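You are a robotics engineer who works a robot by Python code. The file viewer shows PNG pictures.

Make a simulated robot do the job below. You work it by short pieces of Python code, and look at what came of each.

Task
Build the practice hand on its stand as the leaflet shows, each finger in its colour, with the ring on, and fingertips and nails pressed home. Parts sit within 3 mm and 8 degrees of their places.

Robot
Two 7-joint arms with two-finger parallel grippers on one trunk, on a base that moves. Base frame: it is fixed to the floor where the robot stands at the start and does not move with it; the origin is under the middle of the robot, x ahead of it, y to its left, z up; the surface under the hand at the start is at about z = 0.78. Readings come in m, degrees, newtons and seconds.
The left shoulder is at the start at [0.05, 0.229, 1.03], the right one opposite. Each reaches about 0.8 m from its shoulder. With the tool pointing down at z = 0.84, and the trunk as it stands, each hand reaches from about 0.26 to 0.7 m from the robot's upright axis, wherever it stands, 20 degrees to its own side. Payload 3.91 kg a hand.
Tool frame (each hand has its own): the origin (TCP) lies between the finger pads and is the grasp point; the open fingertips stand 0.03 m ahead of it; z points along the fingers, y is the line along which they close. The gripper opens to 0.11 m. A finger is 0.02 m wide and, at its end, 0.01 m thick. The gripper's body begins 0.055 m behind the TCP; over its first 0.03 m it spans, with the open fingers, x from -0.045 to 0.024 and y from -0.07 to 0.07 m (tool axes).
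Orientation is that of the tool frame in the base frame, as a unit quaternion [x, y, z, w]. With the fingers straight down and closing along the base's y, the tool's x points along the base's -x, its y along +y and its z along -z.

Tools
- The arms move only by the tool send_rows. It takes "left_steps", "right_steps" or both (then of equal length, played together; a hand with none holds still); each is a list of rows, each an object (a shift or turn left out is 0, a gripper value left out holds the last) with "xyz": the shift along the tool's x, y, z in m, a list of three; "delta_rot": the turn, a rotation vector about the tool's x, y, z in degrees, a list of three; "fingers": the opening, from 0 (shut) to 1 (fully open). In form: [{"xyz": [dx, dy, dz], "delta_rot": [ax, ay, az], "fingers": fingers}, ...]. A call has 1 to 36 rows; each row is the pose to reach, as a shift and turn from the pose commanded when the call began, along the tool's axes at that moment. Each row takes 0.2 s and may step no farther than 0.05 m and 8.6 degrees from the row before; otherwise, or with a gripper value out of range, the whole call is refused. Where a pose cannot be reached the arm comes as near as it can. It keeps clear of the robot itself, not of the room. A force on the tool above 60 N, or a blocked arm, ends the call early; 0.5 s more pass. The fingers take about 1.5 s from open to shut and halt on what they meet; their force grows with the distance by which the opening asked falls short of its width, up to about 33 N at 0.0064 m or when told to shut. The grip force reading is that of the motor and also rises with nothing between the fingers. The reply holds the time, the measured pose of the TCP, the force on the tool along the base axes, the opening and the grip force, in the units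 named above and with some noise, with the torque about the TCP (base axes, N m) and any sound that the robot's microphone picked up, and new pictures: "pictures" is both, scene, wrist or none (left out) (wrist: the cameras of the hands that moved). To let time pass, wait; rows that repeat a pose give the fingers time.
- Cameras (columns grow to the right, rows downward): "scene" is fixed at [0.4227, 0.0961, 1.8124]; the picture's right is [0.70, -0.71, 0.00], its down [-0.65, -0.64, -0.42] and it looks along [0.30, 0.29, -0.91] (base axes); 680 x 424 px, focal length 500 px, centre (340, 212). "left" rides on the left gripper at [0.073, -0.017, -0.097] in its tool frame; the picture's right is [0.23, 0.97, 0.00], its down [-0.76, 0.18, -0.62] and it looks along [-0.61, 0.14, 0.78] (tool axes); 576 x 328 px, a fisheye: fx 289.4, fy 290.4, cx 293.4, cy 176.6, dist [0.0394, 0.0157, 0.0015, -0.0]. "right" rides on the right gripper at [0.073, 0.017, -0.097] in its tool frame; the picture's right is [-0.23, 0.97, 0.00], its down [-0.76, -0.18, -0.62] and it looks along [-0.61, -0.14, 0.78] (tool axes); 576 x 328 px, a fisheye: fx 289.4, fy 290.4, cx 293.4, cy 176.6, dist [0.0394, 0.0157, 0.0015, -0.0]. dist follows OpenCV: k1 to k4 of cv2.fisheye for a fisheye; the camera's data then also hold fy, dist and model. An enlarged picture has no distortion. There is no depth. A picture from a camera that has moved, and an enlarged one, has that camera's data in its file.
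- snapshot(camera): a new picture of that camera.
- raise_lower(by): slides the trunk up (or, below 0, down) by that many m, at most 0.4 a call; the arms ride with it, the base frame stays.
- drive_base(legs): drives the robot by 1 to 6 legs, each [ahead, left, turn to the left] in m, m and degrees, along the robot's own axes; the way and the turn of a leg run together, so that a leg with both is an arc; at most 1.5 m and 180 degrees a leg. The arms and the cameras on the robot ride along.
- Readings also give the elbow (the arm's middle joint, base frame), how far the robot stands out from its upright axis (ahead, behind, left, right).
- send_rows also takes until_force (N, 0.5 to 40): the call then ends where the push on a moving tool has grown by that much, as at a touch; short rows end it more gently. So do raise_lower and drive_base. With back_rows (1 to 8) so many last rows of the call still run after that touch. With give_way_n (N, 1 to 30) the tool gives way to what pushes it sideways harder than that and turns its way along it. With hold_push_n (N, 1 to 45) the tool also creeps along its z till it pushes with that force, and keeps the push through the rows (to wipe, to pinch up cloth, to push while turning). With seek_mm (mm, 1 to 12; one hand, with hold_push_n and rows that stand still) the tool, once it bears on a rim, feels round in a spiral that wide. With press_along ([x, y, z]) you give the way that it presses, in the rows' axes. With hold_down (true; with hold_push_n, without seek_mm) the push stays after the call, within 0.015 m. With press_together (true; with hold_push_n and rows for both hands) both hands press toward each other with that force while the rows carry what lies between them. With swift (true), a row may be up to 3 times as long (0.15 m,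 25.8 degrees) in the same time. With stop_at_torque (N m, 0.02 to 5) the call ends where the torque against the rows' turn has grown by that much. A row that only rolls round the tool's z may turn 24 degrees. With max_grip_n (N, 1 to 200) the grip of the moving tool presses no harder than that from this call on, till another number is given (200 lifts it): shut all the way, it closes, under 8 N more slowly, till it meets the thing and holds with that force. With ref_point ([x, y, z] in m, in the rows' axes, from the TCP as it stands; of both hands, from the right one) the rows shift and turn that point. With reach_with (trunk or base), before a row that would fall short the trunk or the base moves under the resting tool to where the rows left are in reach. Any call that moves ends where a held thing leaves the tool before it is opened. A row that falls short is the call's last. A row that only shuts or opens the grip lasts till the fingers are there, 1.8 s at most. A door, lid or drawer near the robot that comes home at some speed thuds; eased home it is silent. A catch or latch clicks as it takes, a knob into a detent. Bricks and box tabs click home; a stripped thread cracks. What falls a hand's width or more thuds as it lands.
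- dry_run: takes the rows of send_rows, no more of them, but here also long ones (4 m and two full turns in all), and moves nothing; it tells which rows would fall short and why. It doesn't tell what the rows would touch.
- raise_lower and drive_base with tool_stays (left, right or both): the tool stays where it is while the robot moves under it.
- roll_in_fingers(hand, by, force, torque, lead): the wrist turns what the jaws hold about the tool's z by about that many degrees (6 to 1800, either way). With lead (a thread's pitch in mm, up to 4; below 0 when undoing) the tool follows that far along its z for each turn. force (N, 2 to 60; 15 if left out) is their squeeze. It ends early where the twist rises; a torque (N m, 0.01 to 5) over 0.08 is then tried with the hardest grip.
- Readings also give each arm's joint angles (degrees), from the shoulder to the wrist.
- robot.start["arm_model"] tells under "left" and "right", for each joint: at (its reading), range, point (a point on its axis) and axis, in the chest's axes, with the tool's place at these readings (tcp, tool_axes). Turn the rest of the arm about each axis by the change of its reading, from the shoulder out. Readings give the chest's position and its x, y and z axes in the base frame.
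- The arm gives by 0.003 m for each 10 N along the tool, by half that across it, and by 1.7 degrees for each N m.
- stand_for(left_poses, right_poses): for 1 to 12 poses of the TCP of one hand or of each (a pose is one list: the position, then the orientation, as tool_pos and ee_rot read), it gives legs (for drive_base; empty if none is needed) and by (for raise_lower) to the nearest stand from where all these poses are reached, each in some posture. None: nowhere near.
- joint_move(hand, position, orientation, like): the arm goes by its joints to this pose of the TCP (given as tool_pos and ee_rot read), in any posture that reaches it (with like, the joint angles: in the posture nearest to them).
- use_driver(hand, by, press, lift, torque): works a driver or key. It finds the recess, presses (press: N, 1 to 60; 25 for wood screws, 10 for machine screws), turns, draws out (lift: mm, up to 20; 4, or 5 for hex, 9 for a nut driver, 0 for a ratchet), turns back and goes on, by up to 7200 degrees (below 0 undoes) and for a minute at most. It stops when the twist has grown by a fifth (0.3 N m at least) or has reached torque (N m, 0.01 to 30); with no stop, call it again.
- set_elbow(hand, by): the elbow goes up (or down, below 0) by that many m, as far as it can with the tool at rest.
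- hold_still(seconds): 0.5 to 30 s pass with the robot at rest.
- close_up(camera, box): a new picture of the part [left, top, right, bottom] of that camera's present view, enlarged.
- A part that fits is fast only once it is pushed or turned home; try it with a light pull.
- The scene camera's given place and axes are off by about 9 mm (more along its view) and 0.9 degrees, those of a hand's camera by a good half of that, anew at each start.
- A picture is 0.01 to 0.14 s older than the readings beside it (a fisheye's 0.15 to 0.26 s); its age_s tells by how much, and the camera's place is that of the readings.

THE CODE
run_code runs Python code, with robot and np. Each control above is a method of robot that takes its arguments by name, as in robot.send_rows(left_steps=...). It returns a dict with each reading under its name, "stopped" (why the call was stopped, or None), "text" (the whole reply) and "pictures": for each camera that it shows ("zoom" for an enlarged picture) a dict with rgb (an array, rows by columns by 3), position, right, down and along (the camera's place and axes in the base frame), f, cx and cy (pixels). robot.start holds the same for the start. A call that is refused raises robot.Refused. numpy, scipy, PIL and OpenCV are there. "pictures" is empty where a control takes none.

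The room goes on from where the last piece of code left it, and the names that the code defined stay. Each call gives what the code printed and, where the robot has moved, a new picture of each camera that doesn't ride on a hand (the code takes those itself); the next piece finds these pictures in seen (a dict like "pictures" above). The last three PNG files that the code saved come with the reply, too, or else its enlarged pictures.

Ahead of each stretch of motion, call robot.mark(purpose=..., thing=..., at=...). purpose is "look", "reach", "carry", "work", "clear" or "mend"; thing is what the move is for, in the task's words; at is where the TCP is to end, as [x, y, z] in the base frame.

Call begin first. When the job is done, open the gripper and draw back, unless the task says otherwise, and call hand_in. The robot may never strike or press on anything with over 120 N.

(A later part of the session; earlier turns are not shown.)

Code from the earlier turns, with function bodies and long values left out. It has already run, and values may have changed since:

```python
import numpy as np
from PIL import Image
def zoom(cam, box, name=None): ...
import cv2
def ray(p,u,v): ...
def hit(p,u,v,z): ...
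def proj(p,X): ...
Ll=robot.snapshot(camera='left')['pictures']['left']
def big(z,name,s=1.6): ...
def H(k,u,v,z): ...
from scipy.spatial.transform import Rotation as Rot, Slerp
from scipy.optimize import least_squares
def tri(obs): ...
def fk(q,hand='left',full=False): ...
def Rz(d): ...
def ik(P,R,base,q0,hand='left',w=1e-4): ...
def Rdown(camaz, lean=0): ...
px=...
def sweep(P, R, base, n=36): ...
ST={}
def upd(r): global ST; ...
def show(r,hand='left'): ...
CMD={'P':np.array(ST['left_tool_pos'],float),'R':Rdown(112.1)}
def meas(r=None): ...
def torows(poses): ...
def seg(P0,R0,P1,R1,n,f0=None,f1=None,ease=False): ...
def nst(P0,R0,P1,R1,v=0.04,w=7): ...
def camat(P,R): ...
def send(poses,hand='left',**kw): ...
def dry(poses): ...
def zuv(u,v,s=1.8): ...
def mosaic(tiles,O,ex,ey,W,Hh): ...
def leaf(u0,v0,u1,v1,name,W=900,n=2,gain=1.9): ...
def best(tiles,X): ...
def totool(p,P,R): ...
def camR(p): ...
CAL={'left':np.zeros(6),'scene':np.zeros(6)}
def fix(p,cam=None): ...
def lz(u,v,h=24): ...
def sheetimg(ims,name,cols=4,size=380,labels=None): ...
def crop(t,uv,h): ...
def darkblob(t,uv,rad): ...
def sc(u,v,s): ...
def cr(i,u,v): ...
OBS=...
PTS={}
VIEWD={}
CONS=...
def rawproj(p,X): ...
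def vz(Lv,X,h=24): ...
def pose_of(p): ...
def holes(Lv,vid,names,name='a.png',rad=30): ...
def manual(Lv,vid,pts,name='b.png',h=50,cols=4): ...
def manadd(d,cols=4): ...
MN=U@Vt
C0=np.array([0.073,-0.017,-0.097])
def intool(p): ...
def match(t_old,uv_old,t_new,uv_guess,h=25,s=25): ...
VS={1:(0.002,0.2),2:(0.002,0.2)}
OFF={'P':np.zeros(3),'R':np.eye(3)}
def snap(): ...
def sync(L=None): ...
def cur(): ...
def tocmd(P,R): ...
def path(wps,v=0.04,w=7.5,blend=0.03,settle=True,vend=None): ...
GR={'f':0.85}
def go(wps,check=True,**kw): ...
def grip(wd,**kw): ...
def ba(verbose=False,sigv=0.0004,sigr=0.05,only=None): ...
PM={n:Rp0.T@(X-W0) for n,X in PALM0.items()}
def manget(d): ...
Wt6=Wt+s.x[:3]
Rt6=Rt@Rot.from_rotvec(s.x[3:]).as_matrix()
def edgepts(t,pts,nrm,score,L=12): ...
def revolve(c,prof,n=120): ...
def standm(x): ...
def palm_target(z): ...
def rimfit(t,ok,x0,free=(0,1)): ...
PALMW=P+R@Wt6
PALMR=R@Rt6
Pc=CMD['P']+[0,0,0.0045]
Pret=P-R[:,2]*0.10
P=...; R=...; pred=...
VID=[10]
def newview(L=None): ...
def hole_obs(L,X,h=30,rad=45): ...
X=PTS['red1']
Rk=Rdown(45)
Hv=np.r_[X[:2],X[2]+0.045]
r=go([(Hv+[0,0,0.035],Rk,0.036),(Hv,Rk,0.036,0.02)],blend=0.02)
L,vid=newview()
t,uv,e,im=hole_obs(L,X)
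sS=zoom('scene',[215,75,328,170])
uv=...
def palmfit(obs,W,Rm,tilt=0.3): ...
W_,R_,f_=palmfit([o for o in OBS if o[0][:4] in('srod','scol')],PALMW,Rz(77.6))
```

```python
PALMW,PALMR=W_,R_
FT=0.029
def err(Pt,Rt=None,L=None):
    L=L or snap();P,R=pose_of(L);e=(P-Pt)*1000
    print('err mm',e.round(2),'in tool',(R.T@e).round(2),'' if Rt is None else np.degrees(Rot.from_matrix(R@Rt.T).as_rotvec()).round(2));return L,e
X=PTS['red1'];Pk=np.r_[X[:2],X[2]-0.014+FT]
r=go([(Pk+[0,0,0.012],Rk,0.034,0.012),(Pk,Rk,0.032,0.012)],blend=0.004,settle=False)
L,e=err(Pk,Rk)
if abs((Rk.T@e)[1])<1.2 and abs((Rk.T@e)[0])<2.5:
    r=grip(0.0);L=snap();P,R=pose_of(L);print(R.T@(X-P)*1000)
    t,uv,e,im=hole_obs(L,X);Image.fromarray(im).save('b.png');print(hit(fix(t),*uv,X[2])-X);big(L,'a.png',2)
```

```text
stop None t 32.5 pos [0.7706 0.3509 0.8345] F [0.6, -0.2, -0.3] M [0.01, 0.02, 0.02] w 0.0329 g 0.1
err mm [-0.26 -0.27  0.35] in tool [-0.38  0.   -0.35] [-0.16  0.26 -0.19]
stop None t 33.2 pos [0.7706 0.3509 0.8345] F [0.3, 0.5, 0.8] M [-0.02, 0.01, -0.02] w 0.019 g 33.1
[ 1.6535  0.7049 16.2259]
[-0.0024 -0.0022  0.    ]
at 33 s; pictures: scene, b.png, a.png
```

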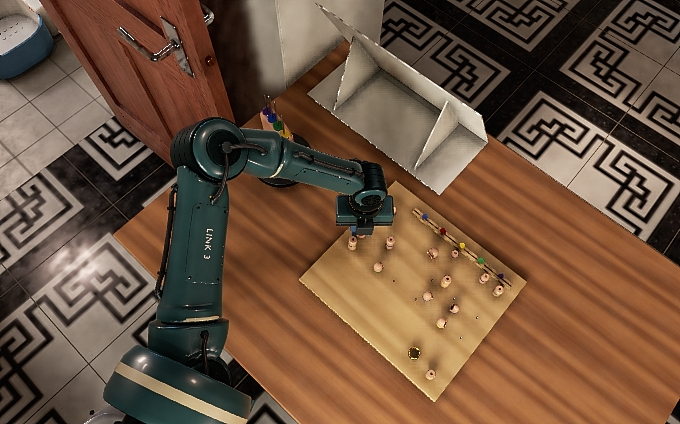

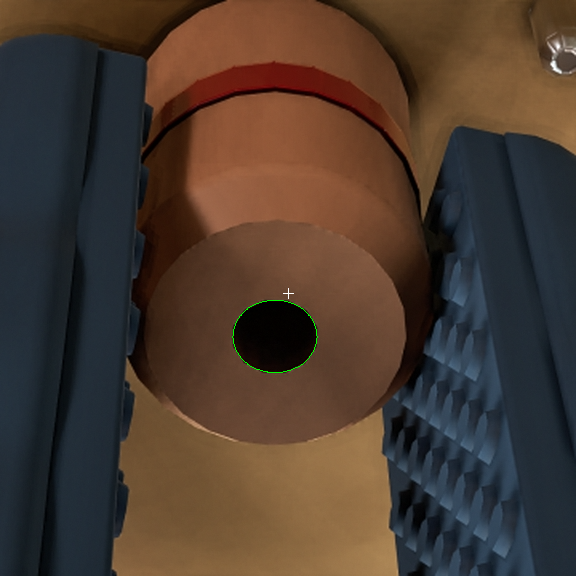

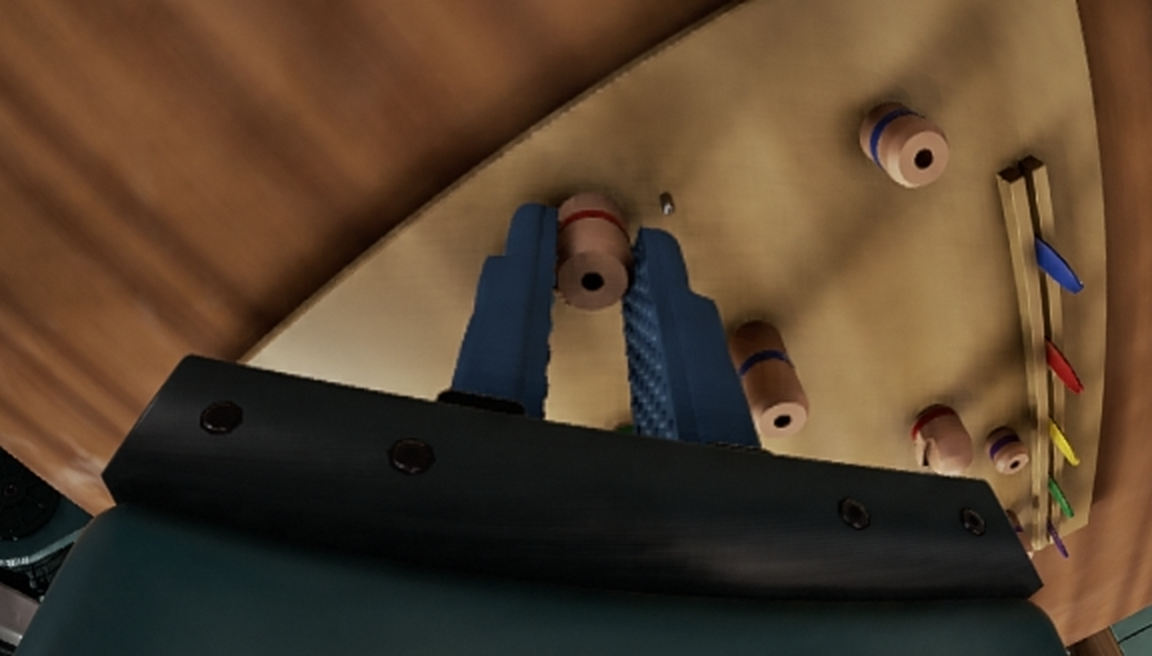

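```python
print((pose_of(L)[0]-meas()[0])*1000,np.degrees(Rot.from_matrix(pose_of(L)[1]@meas()[1].T).as_rotvec()),ST['left_ee_rot'],L['position'],L['along'])
for n in ['blueS','blueL','purpleS']:
    t2,uv2,e2,im2=hole_obs(L,PTS[n]);print(n,(hit(fix(t2),*uv2,PTS[n][2])-PTS[n])*1000)
def segmodel(top,ax,r,h,ch=0.003,cv=0.0035,n=64):
    ax=ax/np.linalg.norm(ax);e1=np.cross(ax,[0.3,1,0]);e1/=np.linalg.norm(e1);e2=np.cross(ax,e1);a=np.arange(n)*2*np.pi/n
    cir=np.outer(np.cos(a),e1)+np.outer(np.sin(a),e2)
    return [top-ax*z+cir*rr for rr,z in[(r-ch,0),(r,cv),(r,h-cv),(r-ch,h),(0.00255,0)]]
def draw(t,curves,col=(0,255,255),s=1.5):
    im=cv2.resize(t['rgb'],None,fx=s,fy=s,interpolation=cv2.INTER_CUBIC);ft=fix(t)
    for c_ in curves:
        for p in proj(ft,c_): cv2.circle(im,tuple(int(round((k+.5)*s-.5)) for k in p),1,col,-1)
    return im
tg=vz(L,X-[0,0,0.012],36)
top=hit(fix(t),*uv,X[2]);im1=draw(tg,segmodel(top,np.array([0,0,1.]),0.0105,0.032))
th=[o for o in OBS if o[0]=='red1'][-1][3];im2=draw(th,segmodel(X,np.array([0,0,1.]),0.0105,0.032))
Image.fromarray(np.hstack([im1,im2])).save('a.png')
```

```text
[-2.5862 -0.8402  0.6413] [ 0.0766 -0.0391 -0.2025] [0.923, 0.386, -0.003, 0.001] [0.8078 0.4141 0.9318] [-0.3298 -0.5331 -0.7792]
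blueS [-0.6525 -2.4437  0.    ]
blueL [-1.638  -3.5235  0.    ]
purpleS [-0.5865 -5.0199  0.    ]
at 33 s; pictures: a.png
```

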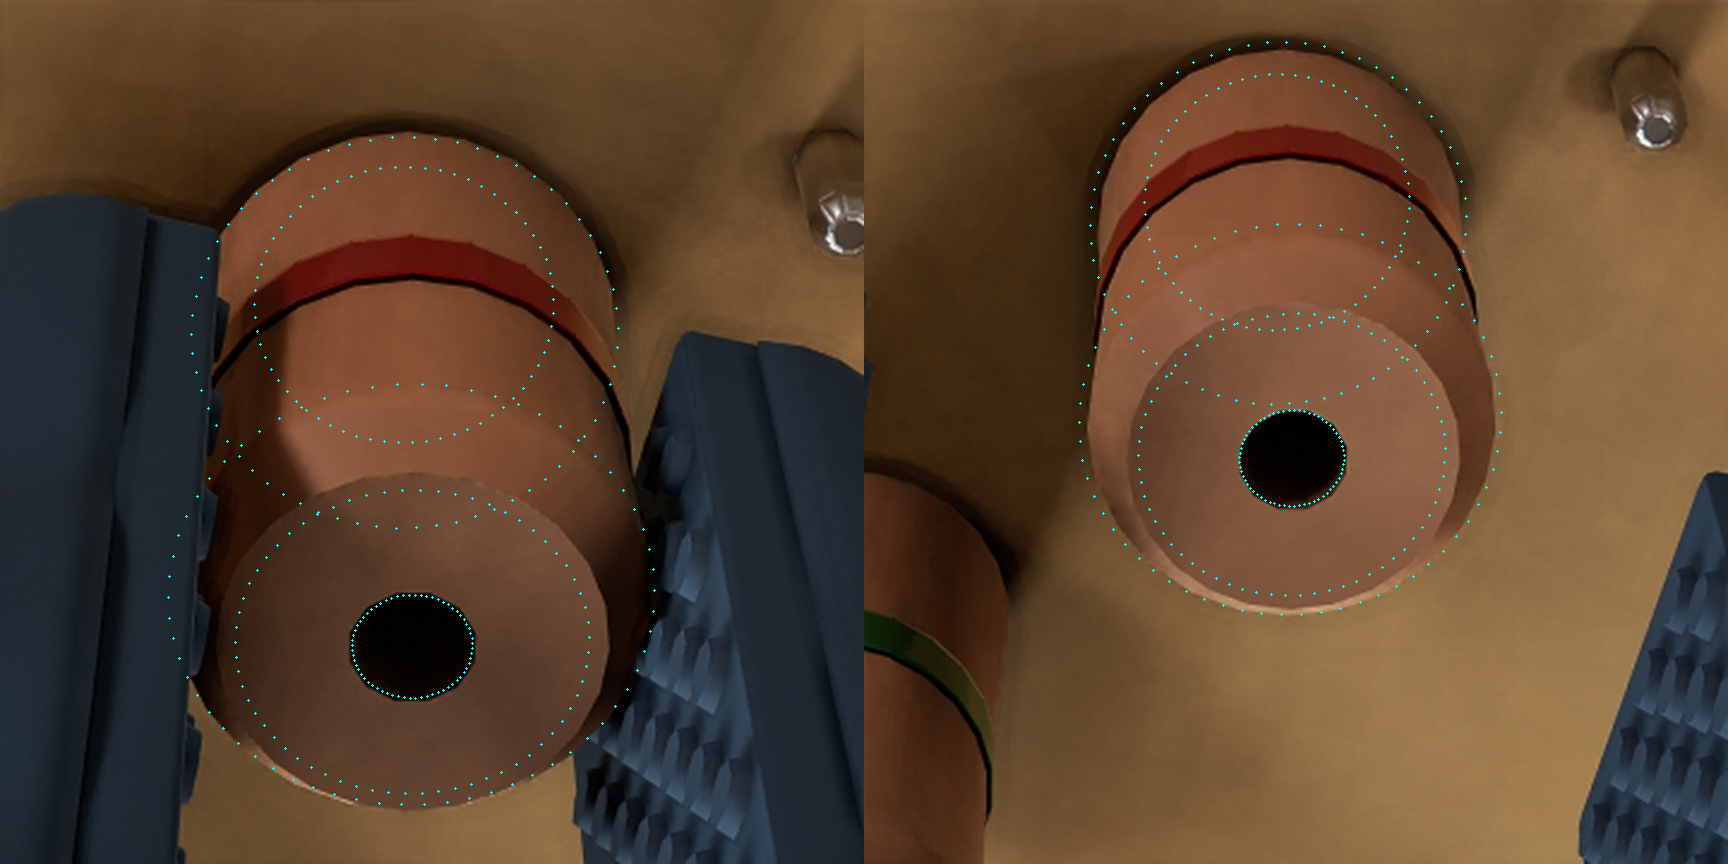

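```python
for n in ['blueS','blueL','purpleS']:
    t2,uv2,e2,im2=hole_obs(L,PTS[n]);OBS.append((n,'left',12,t2,uv2))
OBS.append(('red1','left',12,t,uv))
READ={1:(0.9879,0.383,1.1648),2:(0.7543,0.1905,1.0459),3:(0.6515,0.1876,0.9777),4:(0.6732,0.2621,0.8988),9:(0.761,0.5237,0.9799),11:(0.7697,0.3531,0.862),12:(0.7706,0.3509,0.8345)}
for v in READ:
    p=[o[3] for o in OBS if o[2]==v and o[1]=='left'][0];print(v,((pose_of(p)[0]-READ[v])*1000).round(2))
import copy
OBS0=list(OBS);sv_=(copy.deepcopy(CAL),copy.deepcopy(PTS),copy.deepcopy(VIEWD))
def showv():
    for v in READ:
        p=[o[3] for o in OBS if o[2]==v and o[1]=='left'][0];print(v,(camR(p)@VIEWD[v][:3]*1000).round(2),np.degrees(camR(p)@VIEWD[v][3:]).round(2))
ba(sigv=0.001);showv()
def reread(p,Pr):
    q=dict(p);q['position']=np.array(Pr)+pose_of(p)[1]@C0;return q
OBS[:]=[(n,c_,v,reread(p,READ[v]) if c_=='left' else p,uv) for n,c_,v,p,uv in OBS0]
ba(sigv=0.001);showv()
```

```text
1 [-1.55  1.05 -1.63]
2 [-2.4  -0.13 -0.55]
3 [-2.5  -0.55 -0.9 ]
4 [-1.41 -1.23 -0.85]
9 [-2.92  0.43  0.8 ]
11 [-1.57  0.03 -0.07]
12 [-2.59 -0.84  0.64]
left [-2.26  5.75  0.29] [0.07 0.35 0.26] sd [0.31 0.67 0.8 ] [0.12 0.07 0.13] scene [ 1.  -9.5 14. ] [ 0.02  0.76 -0.51] fing [0.0291 0.0098]
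rms mm 0.104 worst [('rk2', 1, [-0.46, -0.21]), ('colB', 0, [-0.01, -0.39]), ('rk1', 1, [0.39, 0.18]), ('scolG', 0, [0.16, 0.3])]
{3: [-0.32, 0.47, -0.23, -0.02, -0.01, 0.09], 4: [-0.43, 0.15, -0.04, 0.0, 0.01, -0.13], 9: [0.28, 0.48, 0.15, 0.01, -0.01, 0.0], 11: [-0.32, 0.72, -1.11, 0.01, -0.01, 0.01], 12: [0.45, -2.1, 0.12, 0.0, 0.02, -0.0]}
1 [-0.98 -0.36 -0.44] [-0.02  0.06 -0.04]
2 [-0.17  0.52  0.32] [ 0.13 -0.08 -0.04]
3 [-0.38 -0.46  0.12] [-0.    0.02 -0.09]
4 [-0.44 -0.12 -0.05] [-0.02 -0.03  0.13]
9 [ 0.28 -0.48 -0.15] [0.01 0.01 0.  ]
11 [-0.21  0.27  1.32] [ 0.01 -0.   -0.02]
12 [ 1.2   1.1  -1.41] [-0.01 -0.01  0.02]
left [-2.26  5.78  0.31] [0.06 0.34 0.32] sd [0.31 0.67 0.8 ] [0.12 0.07 0.13] scene [  2.1 -11.4  15.8] [ 0.01  0.78 -0.45] fing [0.029  0.0098]
rms mm 0.105 worst [('rk2', 1, [-0.51, -0.24]), ('colB', 0, [-0.01, -0.4]), ('rk1', 1, [0.33, 0.17]), ('scolG', 0, [0.17, 0.31])]
{3: [-0.8, 0.48, 0.21, -0.02, -0.01, 0.09], 4: [0.26, 0.87, 0.38, -0.0, 0.02, -0.13], 9: [0.02, -0.3, -0.14, 0.01, -0.01, 0.0], 11: [-0.05, 0.65, -1.5, 0.01, -0.01, 0.02], 12: [0.35, -0.7, -0.06, -0.0, 0.02, -0.0]}
1 [-0.83  0.14 -1.07] [ 0.03  0.04 -0.05]
2 [-0.57  0.84 -0.04] [ 0.13 -0.07 -0.04]
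3 [-0.79 -0.39 -0.39] [-0.01  0.02 -0.09]
4 [ 0.25 -0.85 -0.41] [-0.03 -0.03  0.13]
9 [0.01 0.29 0.17] [0.01 0.01 0.  ]
11 [0.18 0.38 1.58] [ 0.01 -0.   -0.02]
12 [ 0.6   0.32 -0.39] [-0.01 -0.01  0.01]
at 33 s; pictures: 323_zoom.png, 324_zoom.png, 325_zoom.png
```

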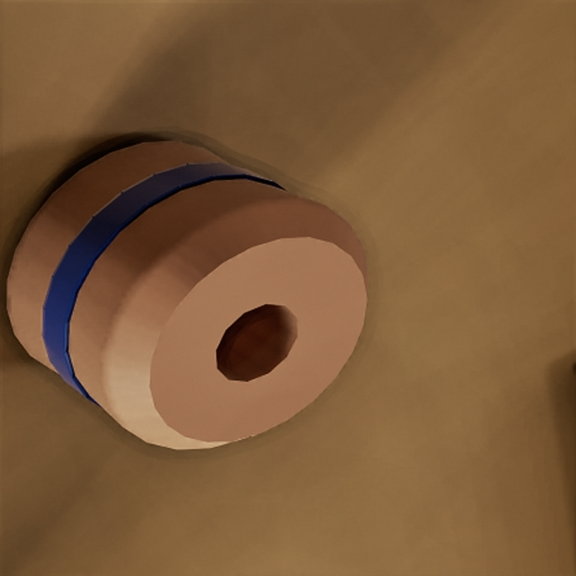

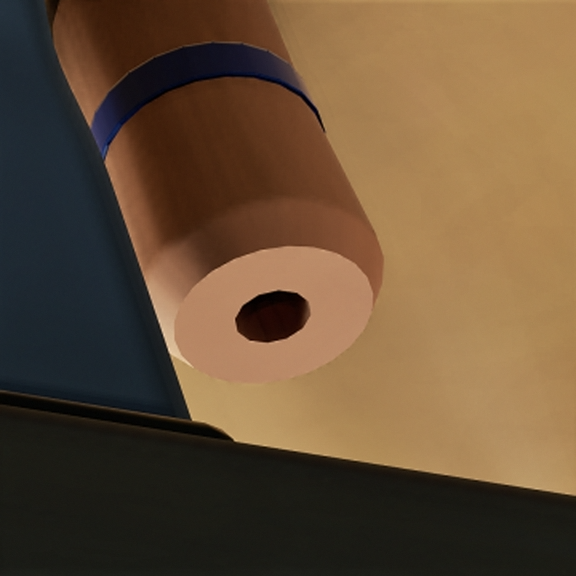

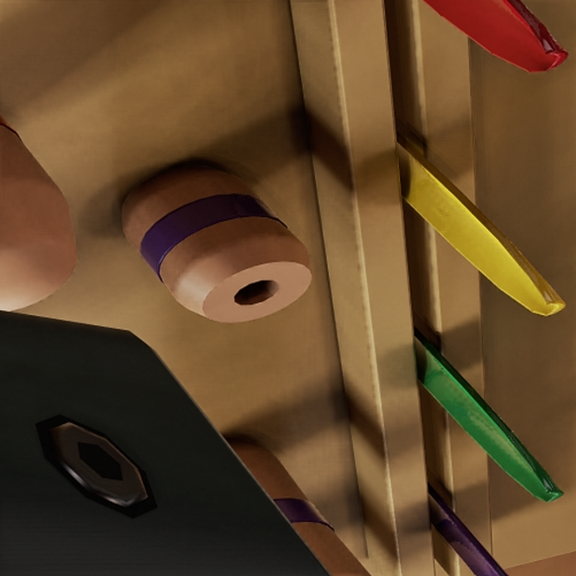

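```python
for v,q in {1:[0.965,0.027,0.26,-0.007],3:[0.728,0.567,0.304,-0.236],12:[0.923,0.386,-0.003,0.001]}.items():
    p=[o[3] for o in OBS0 if o[2]==v and o[1]=='left'][0];print(v,np.degrees(Rot.from_matrix(pose_of(p)[1]@Rot.from_quat(q).as_matrix().T).as_rotvec()))
print('start',np.degrees(Rot.from_matrix(pose_of(Ll)[1]@Rot.from_quat([-0.001,1.0,-0.001,0]).as_matrix().T).as_rotvec()))
def holefit(t,uv0,rad=45):
    uv,e=darkblob(t,uv0,rad);im=cv2.GaussianBlur(t['rgb'].astype(np.float32),(0,0),0.7)
    for it in range(2):
        an=np.radians(np.arange(0,360,6.));th=np.radians(e[2]);Mx=np.array([[np.cos(th),-np.sin(th)],[np.sin(th),np.cos(th)]])@np.diag(np.array(e[1])/2)
        D=np.c_[np.cos(an),np.sin(an)]@Mx.T;c_=np.array(e[0]);pts=[]
        ss=np.linspace(1.7,0.6,111)
        for d in D:
            xy=(c_+ss[:,None]*d).astype(np.float32);v=cv2.remap(im,xy[:,:1],xy[:,1:],cv2.INTER_LINEAR)[:,0,:].sum(1)
            face=np.median(v[:25]);dev=np.abs(v-face)/face;i=np.argmax(dev>0.10)
            if i<5: continue
            k=int(3.0/(np.linalg.norm(d)*0.01));top_=dev[min(i+k,110)];j=np.argmax(dev>max(0.07,0.5*top_));pts.append(xy[j])
        pts=np.array(pts,np.float32);e=cv2.fitEllipse(pts)
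        th=np.radians(e[2]);Mx=np.array([[np.cos(th),-np.sin(th)],[np.sin(th),np.cos(th)]])@np.diag(np.array(e[1])/2)
        rr=np.abs(np.linalg.norm((pts-np.array(e[0]))@np.linalg.inv(Mx).T,axis=1)-1);e=cv2.fitEllipse(pts[rr<=np.percentile(rr,85)])
    return np.array(e[0]),e
ims=[];new=[]
for n,c_,v,p,uv_ in OBS:
    if n in px and c_=='left':
        u2,e2=holefit(p,uv_,20);new.append((n,c_,v,p,u2));im=p['rgb'].copy();cv2.ellipse(im,e2,(0,255,0),1);ims.append(crop({'rgb':im},u2,60));print(n,v,(u2-uv_).round(1),end='; ')
    else: new.append((n,c_,v,p,uv_))
OBS[:]=new;sheetimg(ims,'a.png',7,200)
VS[11]=(0.001,0.08)
ba(sigv=0.0005,sigr=0.08,only=['red1','greenL','blueL','blueS','purpleS','yellowL','c00']);showv()
```

```text
1 [-0.0596 -0.0443 -0.0861]
3 [0.0115 0.006  0.029 ]
12 [ 0.0766 -0.0391 -0.2025]
start [ 0.1118 -0.0007 -0.1146]
blueS 2 [ 0.1 -0.4]; red1 2 [-0.2 -0.2]; greenL 2 [-0.2 -0.2]; blueL 2 [ 0.  -0.2]; yellowL 2 [ 0.3 -0.1]; purpleS 2 [ 0.6 -0.4]; greenL 3 [ 0.1 -0.5]; red1 3 [ 0.1 -0.2]; blueS 3 [ 0.4 -0.4]; blueL 3 [ 0.3 -0.3]; red1 4 [ 0.2 -0.1]; blueS 4 [ 0.5 -0.2]; blueL 4 [ 0.6 -0.1]; red1 11 [ 0.  -0.8]; blueS 11 [ 1.3 -0.4]; purpleS 11 [ 2.  -0.3]; blueS 12 [ 1.6 -0.5]; blueL 12 [0.3 0.1]; purpleS 12 [ 1.7 -0.1]; red1 12 [-0.1 -0.1]; left [-2.24  5.94  0.14] [0.07 0.33 0.3 ] sd [0.32 0.62 0.67] [0.12 0.08 0.12] scene [  2.1 -11.6  17.1] [ 0.01  0.78 -0.47] fing [0.0288 0.0098]
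rms mm 0.103 worst [('rk2', 1, [-0.51, -0.24]), ('colB', 0, [-0.01, -0.4]), ('rk1', 1, [0.32, 0.18]), ('scolG', 0, [0.17, 0.31])]
{3: [-0.6, -0.02, 0.11, -0.03, -0.01, 0.09], 4: [0.4, 0.47, 0.12, -0.03, 0.03, -0.15], 9: [-0.03, -0.15, -0.06, 0.03, -0.02, -0.0], 11: [-0.16, 1.11, -1.58, 0.01, -0.02, 0.02], 12: [0.17, -0.23, -0.07, -0.0, 0.04, 0.0]}
blueL [0.7948 0.2889 0.8267] [0.4 0.5 0.8]
blueS [0.8554 0.3358 0.8117] [0.5 0.5 0.8]
c00 [0.6063 0.3725 0.7884] [0.5 0.6 1. ]
greenL [0.7372 0.3444 0.8307] [0.4 0.6 1. ]
purpleS [0.876  0.1753 0.8056] [0.6 0.6 0.9]
red1 [0.7712 0.3511 0.8206] [0.4 0.5 0.8]
yellowL [0.8136 0.1503 0.8239] [0.7 0.6 1.5]
1 [-1.11  0.12 -1.08] [ 0.03  0.06 -0.06]
2 [-0.56  1.24 -0.09] [ 0.11 -0.07 -0.04]
3 [-0.57  0.08 -0.21] [-0.02  0.03 -0.1 ]
4 [ 0.38 -0.49 -0.1 ] [-0.06 -0.04  0.14]
9 [-0.03  0.15  0.07] [0.03 0.02 0.01]
11 [-0.08  0.17  1.93] [ 0.01 -0.   -0.03]
12 [ 0.26  0.1  -0.09] [-0.02 -0.03  0.02]
at 33 s; pictures: a.png
```

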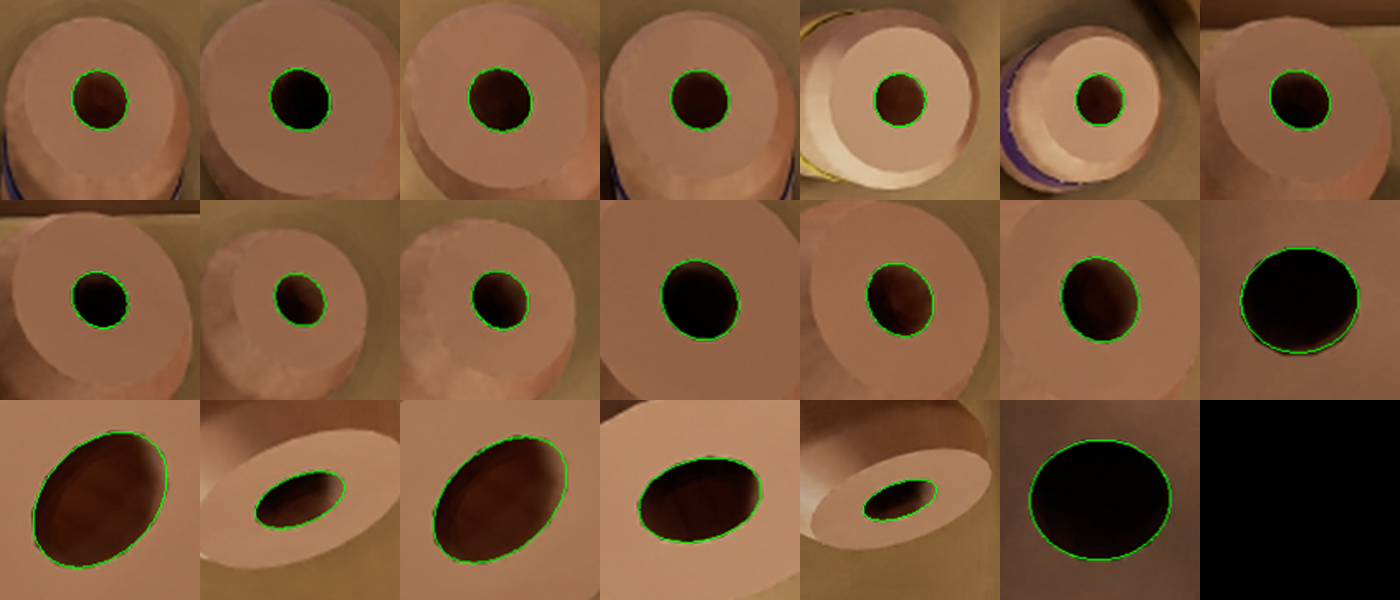

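```python
def repose(p):
    P,R=meas();q=dict(p);q['position']=P+R@C0;q['right'],q['down'],q['along']=MN@R.T;q['cam']='left';return q
def zoom(cam,box,name=None):
    z=robot.close_up(camera=cam,box=box)['pictures']['zoom']
    if name: Image.fromarray(z['rgb']).save(name)
    return repose(z) if cam=='left' else z
def snap(): return repose(robot.snapshot(camera='left')['pictures']['left'])
def sync(L=None):
    P,R=meas();OFF['P']=P-CMD['P'];OFF['R']=R@CMD['R'].T;return L
def pause():
    upd(robot.hold_still(seconds=0.5));sync();VID[0]+=1;return snap(),VID[0]
VID[0]=12
def hole_obs(L,X,h=30,rad=45):
    t=vz(L,X,h);uv0=proj(fix(t),X);uv,e=holefit(t,uv0,rad)
    im=t['rgb'].copy();cv2.ellipse(im,e,(0,255,0),1);cv2.drawMarker(im,tuple(int(x) for x in uv0),(255,255,255),0,10)
    return t,uv,e,im
def err(Pt,Rt=None):
    P,R=meas();e=(P-Pt)*1000
    print('err mm',e.round(2),'in tool',(R.T@e).round(2),'' if Rt is None else np.degrees(Rot.from_matrix(R@Rt.T).as_rotvec()).round(2));return e
PALMW,PALMR,f_=palmfit([o for o in OBS if o[0][:4] in('srod','scol')],PALMW+[0.0016,0.0004,0.001],Rz(77.8));print(PALMW,Rot.from_matrix(PALMR).as_euler('xyz',degrees=True))
def pp(n): return PALMW+PALMR@PM[n]
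ZB=PTS['c00'][2]
sync();P,R=meas();X=PTS['red1']
HELD=dict(top=R.T@(X-P),ax=R.T@np.array([0,0,1.]),h=X[2]-ZB);print(HELD)
def held_target(Xbot,az=77.8):
    R=Rdown(az);a=R@HELD['ax'];v=np.cross(a,PALMR[:,2]);R=Rot.from_rotvec(v).as_matrix()@R
    return np.array(Xbot)-R@(HELD['top']-HELD['ax']*HELD['h']),R
Ph,Rh=held_target(pp('rodR')+[0,0,0.023])
robot.mark(purpose='carry',thing='red thumb segment',at=held_target(pp('colR'))[0].tolist())
r=go([(P+[0,0,0.03],R,None,0.02),(P+[0,0.03,0.12],R,None),(Ph+[0,0,0.025],Rh,None),(Ph,Rh,None,0.02)],blend=0.03,settle=False)
L,vid=pause();err(Ph,Rh);print(ST['left_joint angles'],ST['left_elbow']);big(L,'a.png',2)
P,R=meas();t,uv,e,im=hole_obs(L,P+R@HELD['top']);print(R.T@(hit(fix(t),*uv,(P+R@HELD['top'])[2])-P)*1000)
manual(L,vid,{'s'+n:pp(n) for n in ['rodR','rodY','colR','colY']},'b.png',h=100,cols=4)
```

```text
[0.7798 0.6146 0.7967] [-0.0467 -0.1088 77.862 ]
{'top': array([0.0006, 0.0003, 0.0139]), 'ax': array([-0.0063, -0.0005, -1.    ]), 'h': np.float64(0.03222354746841305)}
stop None t 35.9 pos [0.7653 0.5459 0.9986] F [0.4, 0.3, -0.1] M [0.02, 0.01, -0.01] w 0.019 g 32.9
err mm [ 0.5  -0.05  0.96] in tool [ 0.07  0.5  -0.96] [ 0.32 -0.12 -0.46]
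[50.4, 142.4, -88.6, 79.2, 125.9, -74.3, -102.7] [0.4717, 0.5283, 1.257]
[-0.2925 -1.4496 13.8606]
at 36 s; pictures: scene, a.png, b.png
```

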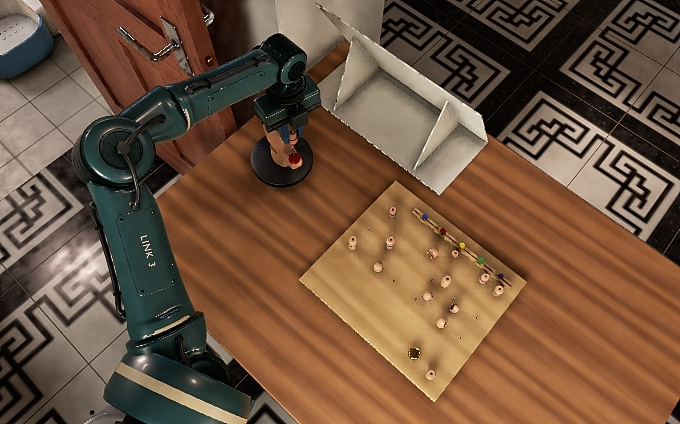

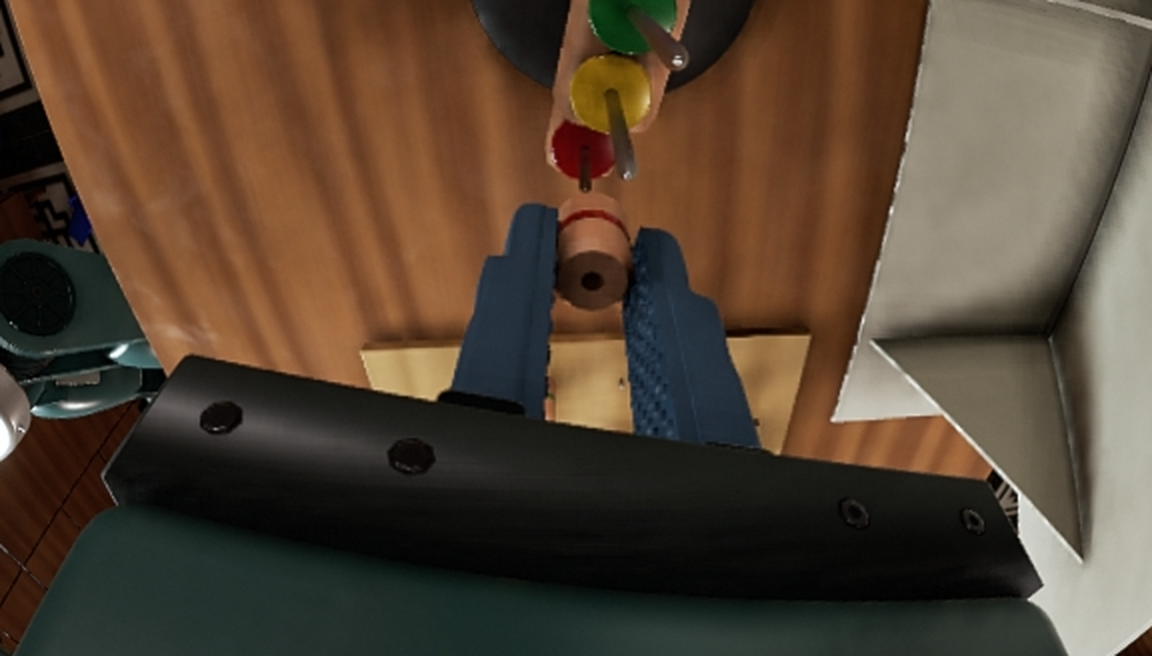

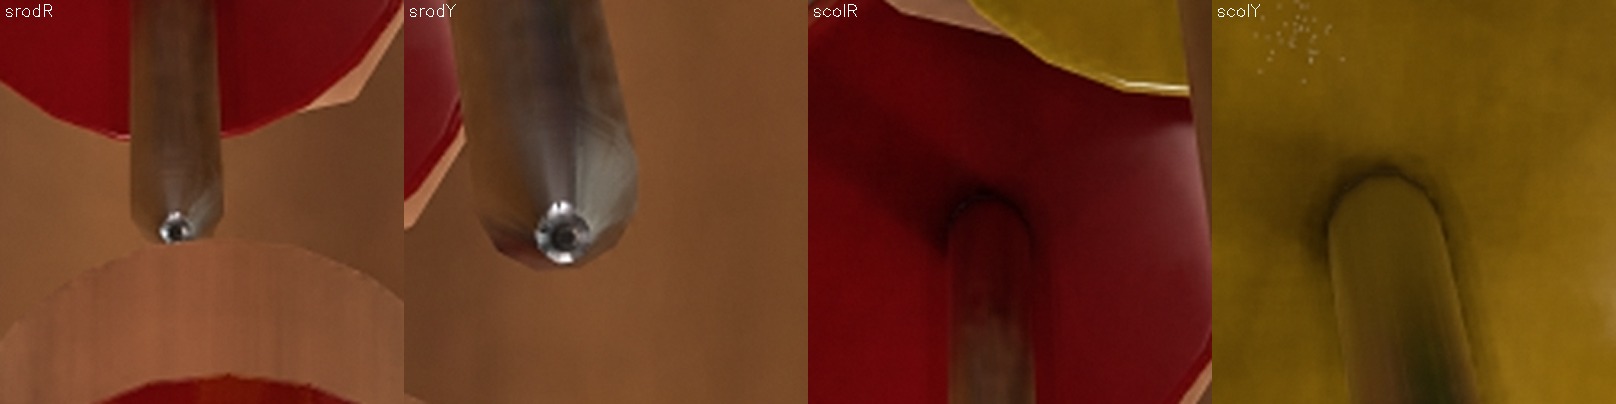

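```python
Image.fromarray(im).save('a.png')
o12=[o for o in OBS if o[0]=='red1' and o[2]==12][0]
print((o12[4]-[o12[3]['cx'],o12[3]['cy']])/o12[3]['f'],(uv-[t['cx'],t['cy']])/t['f'])
sS=zoom('scene',[225,95,338,175]);big(sS,'c.png',2)
manual(L,vid,{'s'+n:pp(n) for n in ['rodG','colG']},'b.png',h=100,cols=4)
```

```text
[ 0.0103 -0.1235] [-0.0017 -0.1224]
at 36 s; pictures: a.png, c.png, b.png
```

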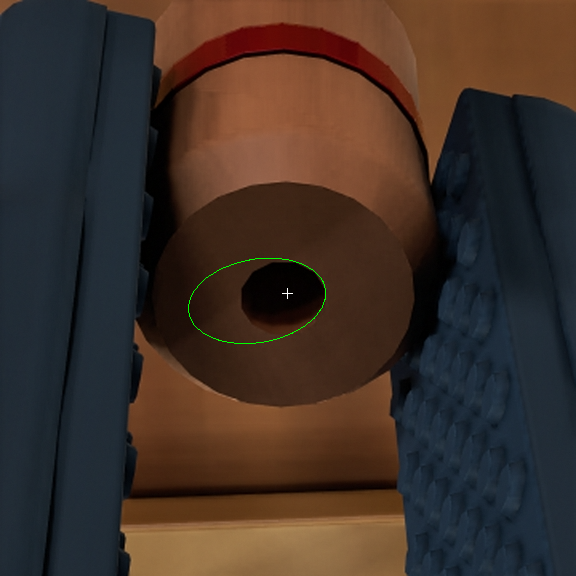

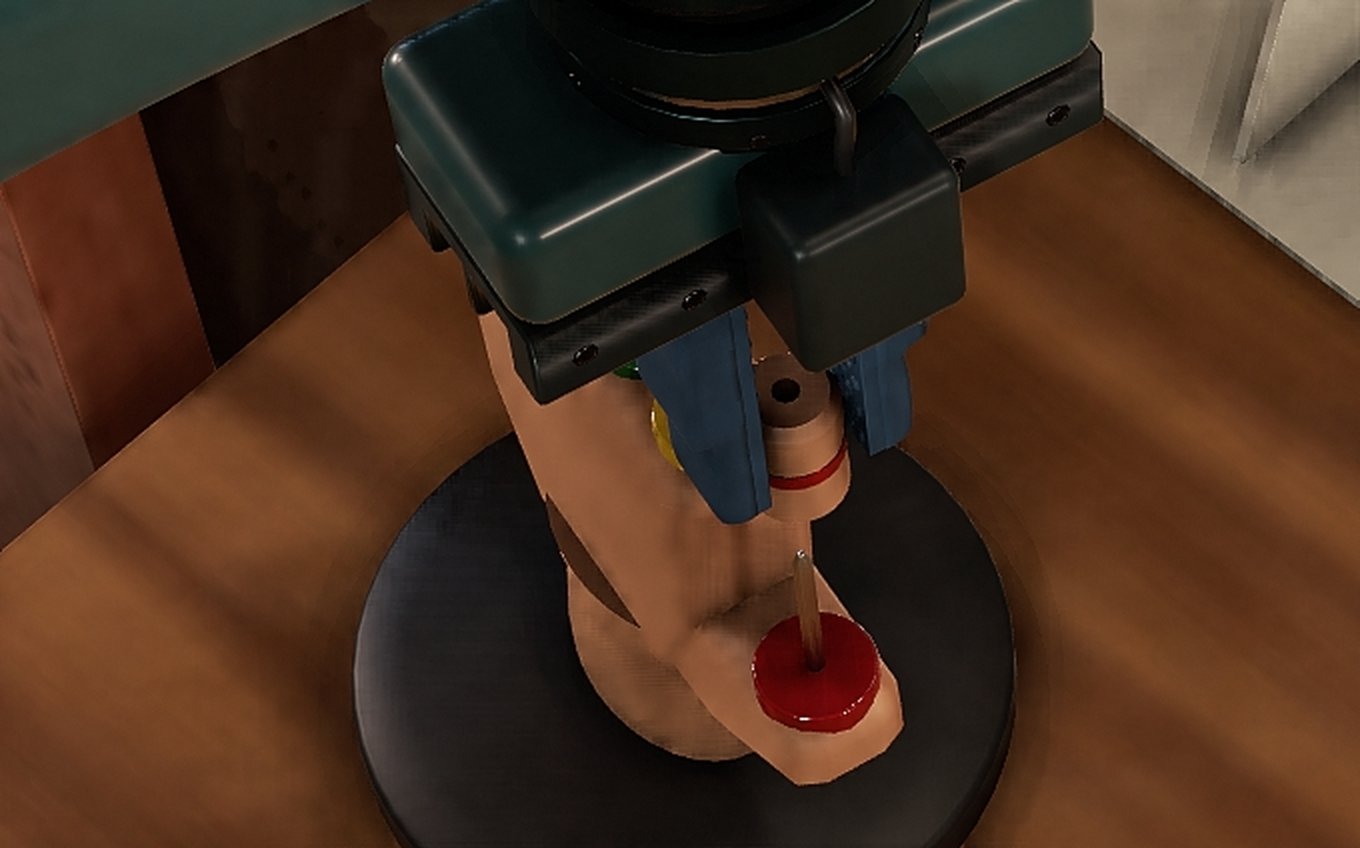

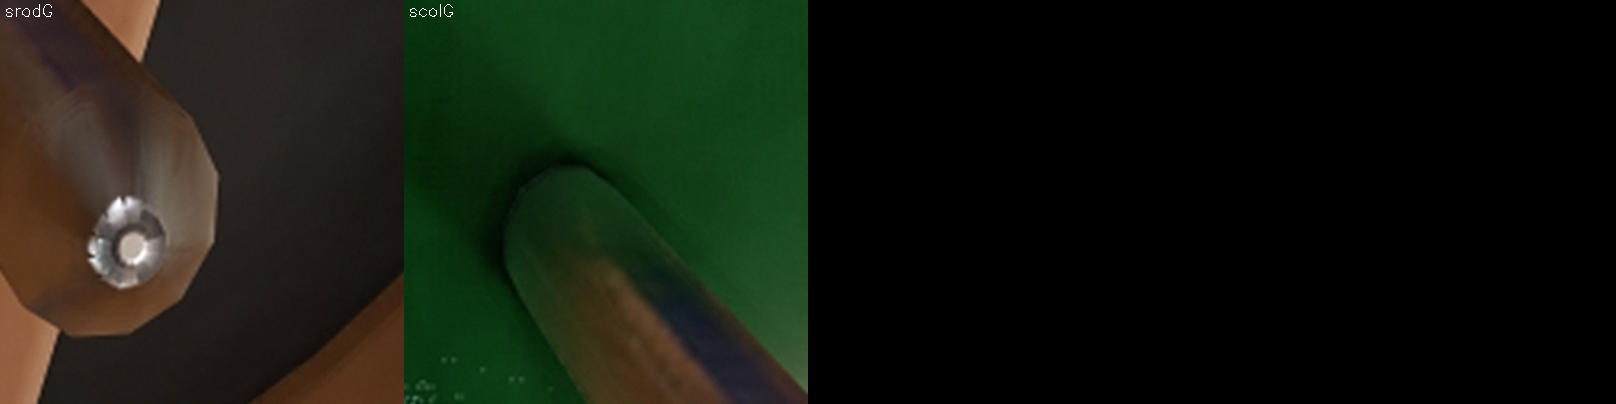

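```python
def holefit2(t,X,rh=0.00262,srch=0.003):
    ft=fix(t);c0=proj(ft,X);D0=proj(ft,revolve(X,[(rh,0)],60))-c0
    im=cv2.GaussianBlur(t['rgb'].astype(np.float32).sum(2),(0,0),0.7);lg=np.log(im+20)
    S_=int(np.linalg.norm(D0,axis=1).max()*srch/rh);best=None
    gx,gy=np.meshgrid(np.arange(-S_,S_+1),np.arange(-S_,S_+1));G=np.c_[gx.ravel(),gy.ravel()]+c0
    def samp(Q,img): Q=Q.astype(np.float32);return cv2.remap(img,Q[...,0],Q[...,1],cv2.INTER_LINEAR,borderMode=cv2.BORDER_REPLICATE)
    sco=np.clip(samp(G[:,None]+1.15*D0,lg)-samp(G[:,None]+0.85*D0,lg),-0.5,0.5).mean(1);c_=G[sco.argmax()]
    ss=np.linspace(1.35,0.65,141);V=samp(c_+ss[None,:,None]*D0[:,None,:],im);g=-np.gradient(cv2.GaussianBlur(V,(7,1),0),axis=1)
    pts=(c_+ss[g.argmax(1)][:,None]*D0);wt=g.max(1);Nn=np.c_[np.gradient(D0[:,1]),-np.gradient(D0[:,0])];Nn/=np.linalg.norm(Nn,axis=1)[:,None]
    s=least_squares(lambda x:((pts-x[:2]-x[2]*D0)*Nn).sum(1),np.r_[c_,1],loss='cauchy',f_scale=1.0)
    v=t['rgb'].copy()
    cv2.polylines(v,[np.round(s.x[:2]+s.x[2]*D0).astype(np.int32)],True,(0,255,0),1);cv2.drawMarker(v,tuple(int(x) for x in c0),(255,255,255),0,10)
    return s.x[:2],s.x[2],v
def hole_obs(L,X,h=30):
    t=vz(L,X,h);uv,k,im=holefit2(t,X);return t,uv,k,im
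P,R=meas();Xh=P+R@HELD['top'];t,uv,k,im=hole_obs(L,Xh);print(uv,k);Image.fromarray(im).save('a.png')
u2,k2,im2=holefit2(sS,Xh);print(u2*2,k2)
OBS+=[('h13','left',vid,t,uv),('h13','scene',0,sS,u2),('srodR','scene',0,sS,sc(801,553,2)),('scolR','scene',0,sS,sc(815,662,2))]
manadd(dict(srodR=(175,232),srodY=(563,238),scolR=(988,233),scolY=(1384,228),srodG=(131,248),scolG=(566,228)))
for n in ['srodR','scolR','srodG']: PTS[n]=pp(n[1:])
ba(sigv=0.0005,sigr=0.08,only=['h13','srodR','scolR','srodY','scolY','srodG','scolG','c00','red1'])
```

```text
[282.4725 297.5817] 0.9839920838488693
[784.6712 389.6309] 0.9930605615547605
left [-2.2   5.96 -0.03] [0.04 0.32 0.25] sd [0.3  0.54 0.63] [0.09 0.07 0.09] scene [  1.8 -11.8  17. ] [-0.01  0.8  -0.53] fing [0.0287 0.0098]
rms mm 0.105 worst [('scolG', 0, [0.61, 0.12]), ('rk2', 1, [-0.52, -0.24]), ('colB', 0, [-0.02, -0.41]), ('rk1', 1, [0.32, 0.17])]
{4: [0.39, 0.47, 0.14, -0.03, 0.04, -0.15], 9: [-0.31, -0.12, -0.13, 0.03, -0.05, -0.03], 11: [-0.16, 1.13, -1.58, 0.01, -0.01, 0.02], 12: [0.14, -0.22, -0.06, -0.0, 0.05, 0.0], 13: [0.3, -0.01, 0.02, -0.01, -0.01, 0.02]}
c00 [0.6063 0.3723 0.7885] [0.4 0.6 0.9]
h13 [0.7654 0.5462 0.985 ] [0.4 0.5 0.8]
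red1 [0.7712 0.351  0.8207] [0.4 0.5 0.7]
scolG [0.7761 0.602  0.9392] [0.5 0.5 0.9]
scolR [0.7641 0.5461 0.89  ] [0.4 0.5 0.9]
scolY [0.7711 0.5784 0.9376] [0.5 0.5 0.8]
srodG [0.7762 0.6019 1.0162] [0.5 0.5 0.9]
srodR [0.7641 0.5461 0.9309] [0.4 0.5 0.8]
srodY [0.7711 0.5784 1.0015] [0.5 0.5 0.7]
at 36 s; pictures: a.png
```

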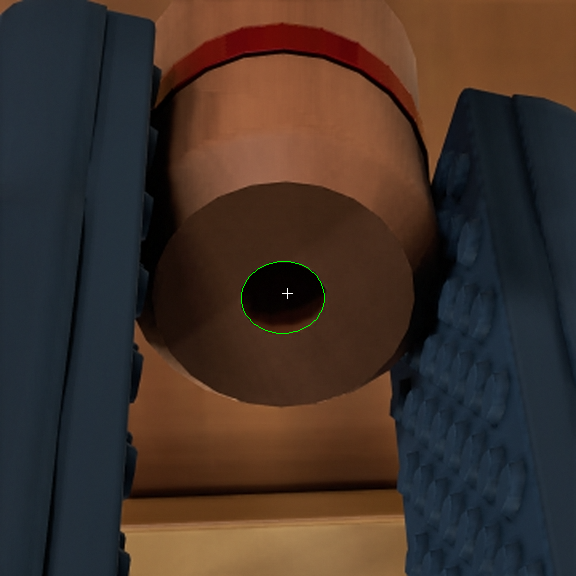

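```python
def refit_palm():
    global PALMW,PALMR
    PALMW,PALMR,f_=palmfit([o for o in OBS if o[0][:4] in('srod','scol')],PALMW,Rz(77.8),0.15);print('palm',PALMW,Rot.from_matrix(PALMR).as_euler('xyz',degrees=True),np.abs(f_).max())
refit_palm()
for n in ['srodR','scolR','srodY','scolY','srodG','scolG']: print(n,((PTS[n]-pp(n[1:]))*1000).round(2))
P,R=meas();HELD['top']=R.T@(PTS['h13']-P);print(HELD)
P1,R1=held_target(PTS['srodR']+[0,0,0.002]);P2,_=held_target(PTS['scolR']+[0,0,-0.001])
r=go([(P1+[0,0,0.008],R1,None,0.01),(P1,R1,None,0.008)],blend=0.003,settle=False);e=err(P1,R1)
if np.hypot(e[0],e[1])<1.0:
    P1[:2]-=e[:2]/1000;P2[:2]-=e[:2]/1000
    r=go([(P1-[0,0,0.006],R1,None,0.004),(P2,R1,None,0.005)],until_force=5,settle=False);err(held_target(PTS['scolR'])[0],R1)
    big(snap(),'a.png',2);sS=zoom('scene',[225,110,338,190]);big(sS,'c.png',1.6)
```

```text
palm [0.7794 0.6136 0.7979] [-0.167  -0.0202 77.8269] 3.376230371106195
srodR [-0.14  0.23  0.81]
scolR [-0.22  0.27  1.95]
srodY [ 0.11  0.11 -0.24]
scolY [-0.08  0.25  0.52]
srodG [ 0.   -0.06 -0.83]
scolG [-0.26  0.11  0.47]
{'top': array([0.0003, 0.0004, 0.0139]), 'ax': array([-0.0063, -0.0005, -1.    ]), 'h': np.float64(0.03222354746841305)}
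stop None t 37.6 pos [0.7642 0.546  0.9785] F [0.4, 0.4, 0.9] M [-0.03, -0.01, -0.02] w 0.019 g 33.2
err mm [ 0.62 -0.   -0.49] in tool [0.13 0.61 0.49] [0.08 0.42 0.11]
stop None t 40.1 pos [0.7634 0.5454 0.9348] F [-0.2, 0.5, 0.4] M [0.0, -0.01, 0.0] w 0.019 g 33.1
err mm [-0.22 -0.63 -1.32] in tool [-0.66 -0.08  1.33] [0.06 0.26 0.11]
at 40 s; pictures: scene, a.png, c.png
```

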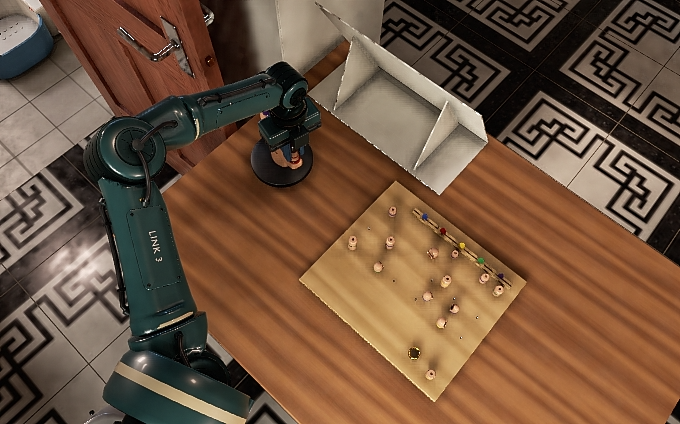

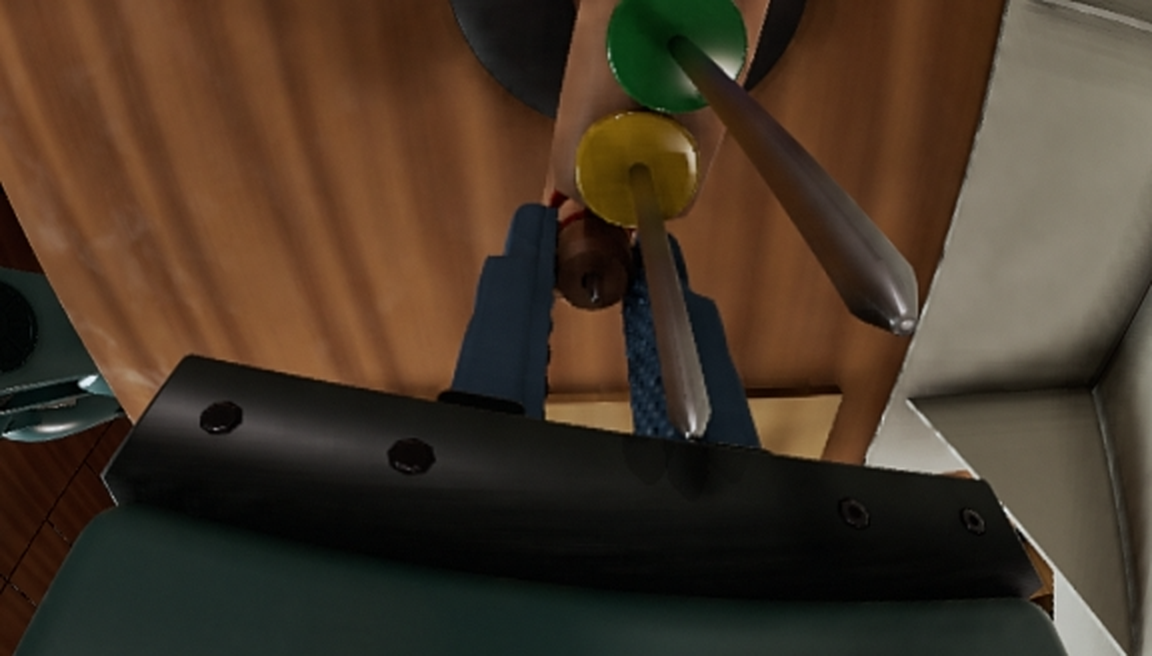

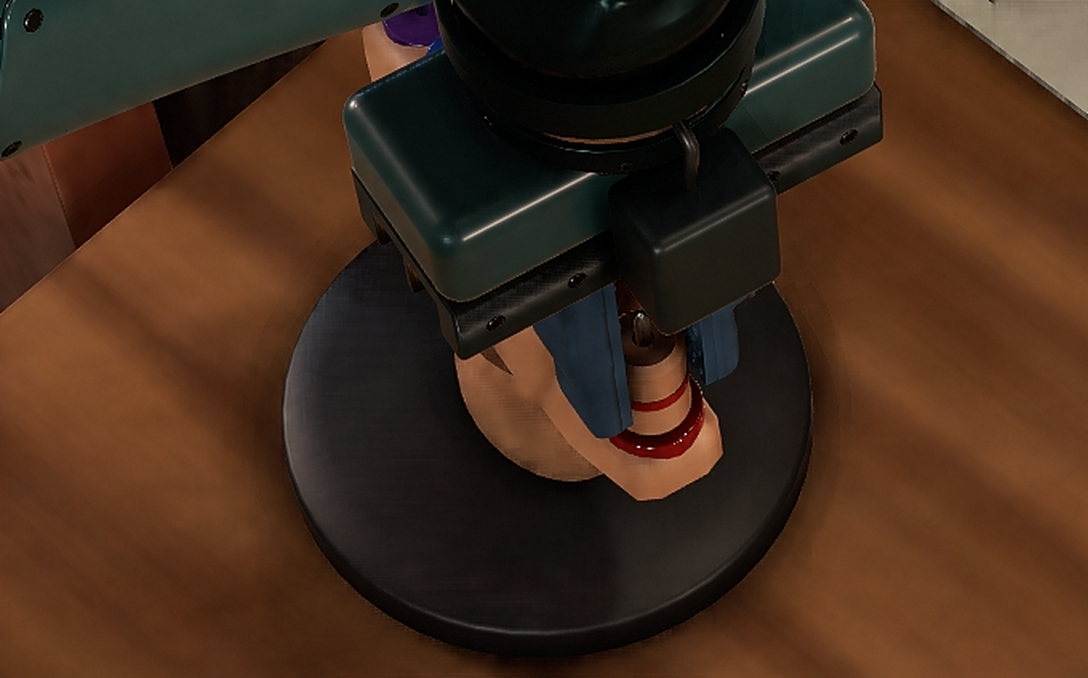

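```python
def release(thing,wd=0.031):
    robot.mark(purpose='clear',thing=thing,at=meas()[0].tolist());grip(wd);sync()
def hover_pick(n,thing,az,zclear,wd=0.033,via=None,hv=0.014):
    X=PTS[n];Rk=Rdown(az);Hv=np.r_[X[:2],X[2]+hv+FT];P,R=cur()
    robot.mark(purpose='reach',thing=thing,at=(X+[0,0,0.015]).tolist())
    wps=[(np.r_[P[:2],zclear],R,None,0.025)]+(via or [])+[(Hv+[0,0,0.035],Rk,wd),(Hv,Rk,wd,0.02)]
    go(wps,blend=0.02,settle=False);L,vid=pause();print(ST['left_joint angles'],ST['left_elbow'])
    t,uv,k,im=hole_obs(L,X);Xn=hit(fix(t),*uv,X[2]);print('seen-est',((Xn-X)*1000).round(2),'k',round(k,3))
    OBS.append((n,'left',vid,t,uv))
    Image.fromarray(np.hstack([cv2.resize(L['rgb'],(1011,576),interpolation=cv2.INTER_CUBIC),im])).save('a.png')
    return L,vid,Rk
release('red thumb segment')
L,vid,Rk=hover_pick('yellowL','long yellow segment',78,0.985)
sS=zoom('scene',[225,95,338,175]);big(sS,'c.png',1.6)
```

```text
stop None t 40.7 pos [0.7633 0.5457 0.9338] F [0.0, 0.3, -0.3] M [0.0, 0.02, -0.01] w 0.0313 g 0.1
stop None t 44.2 pos [0.8124 0.1474 0.8698] F [-0.8, 0.5, 0.1] M [0.0, 0.01, 0.02] w 0.032 g 0.0
[14.0, 93.7, -27.6, 82.9, 95.1, -76.9, -43.1] [0.6414, 0.3876, 1.1258]
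seen-est [ 0.04 -1.89  0.  ] k 0.987
at 45 s; pictures: scene, a.png, c.png
```

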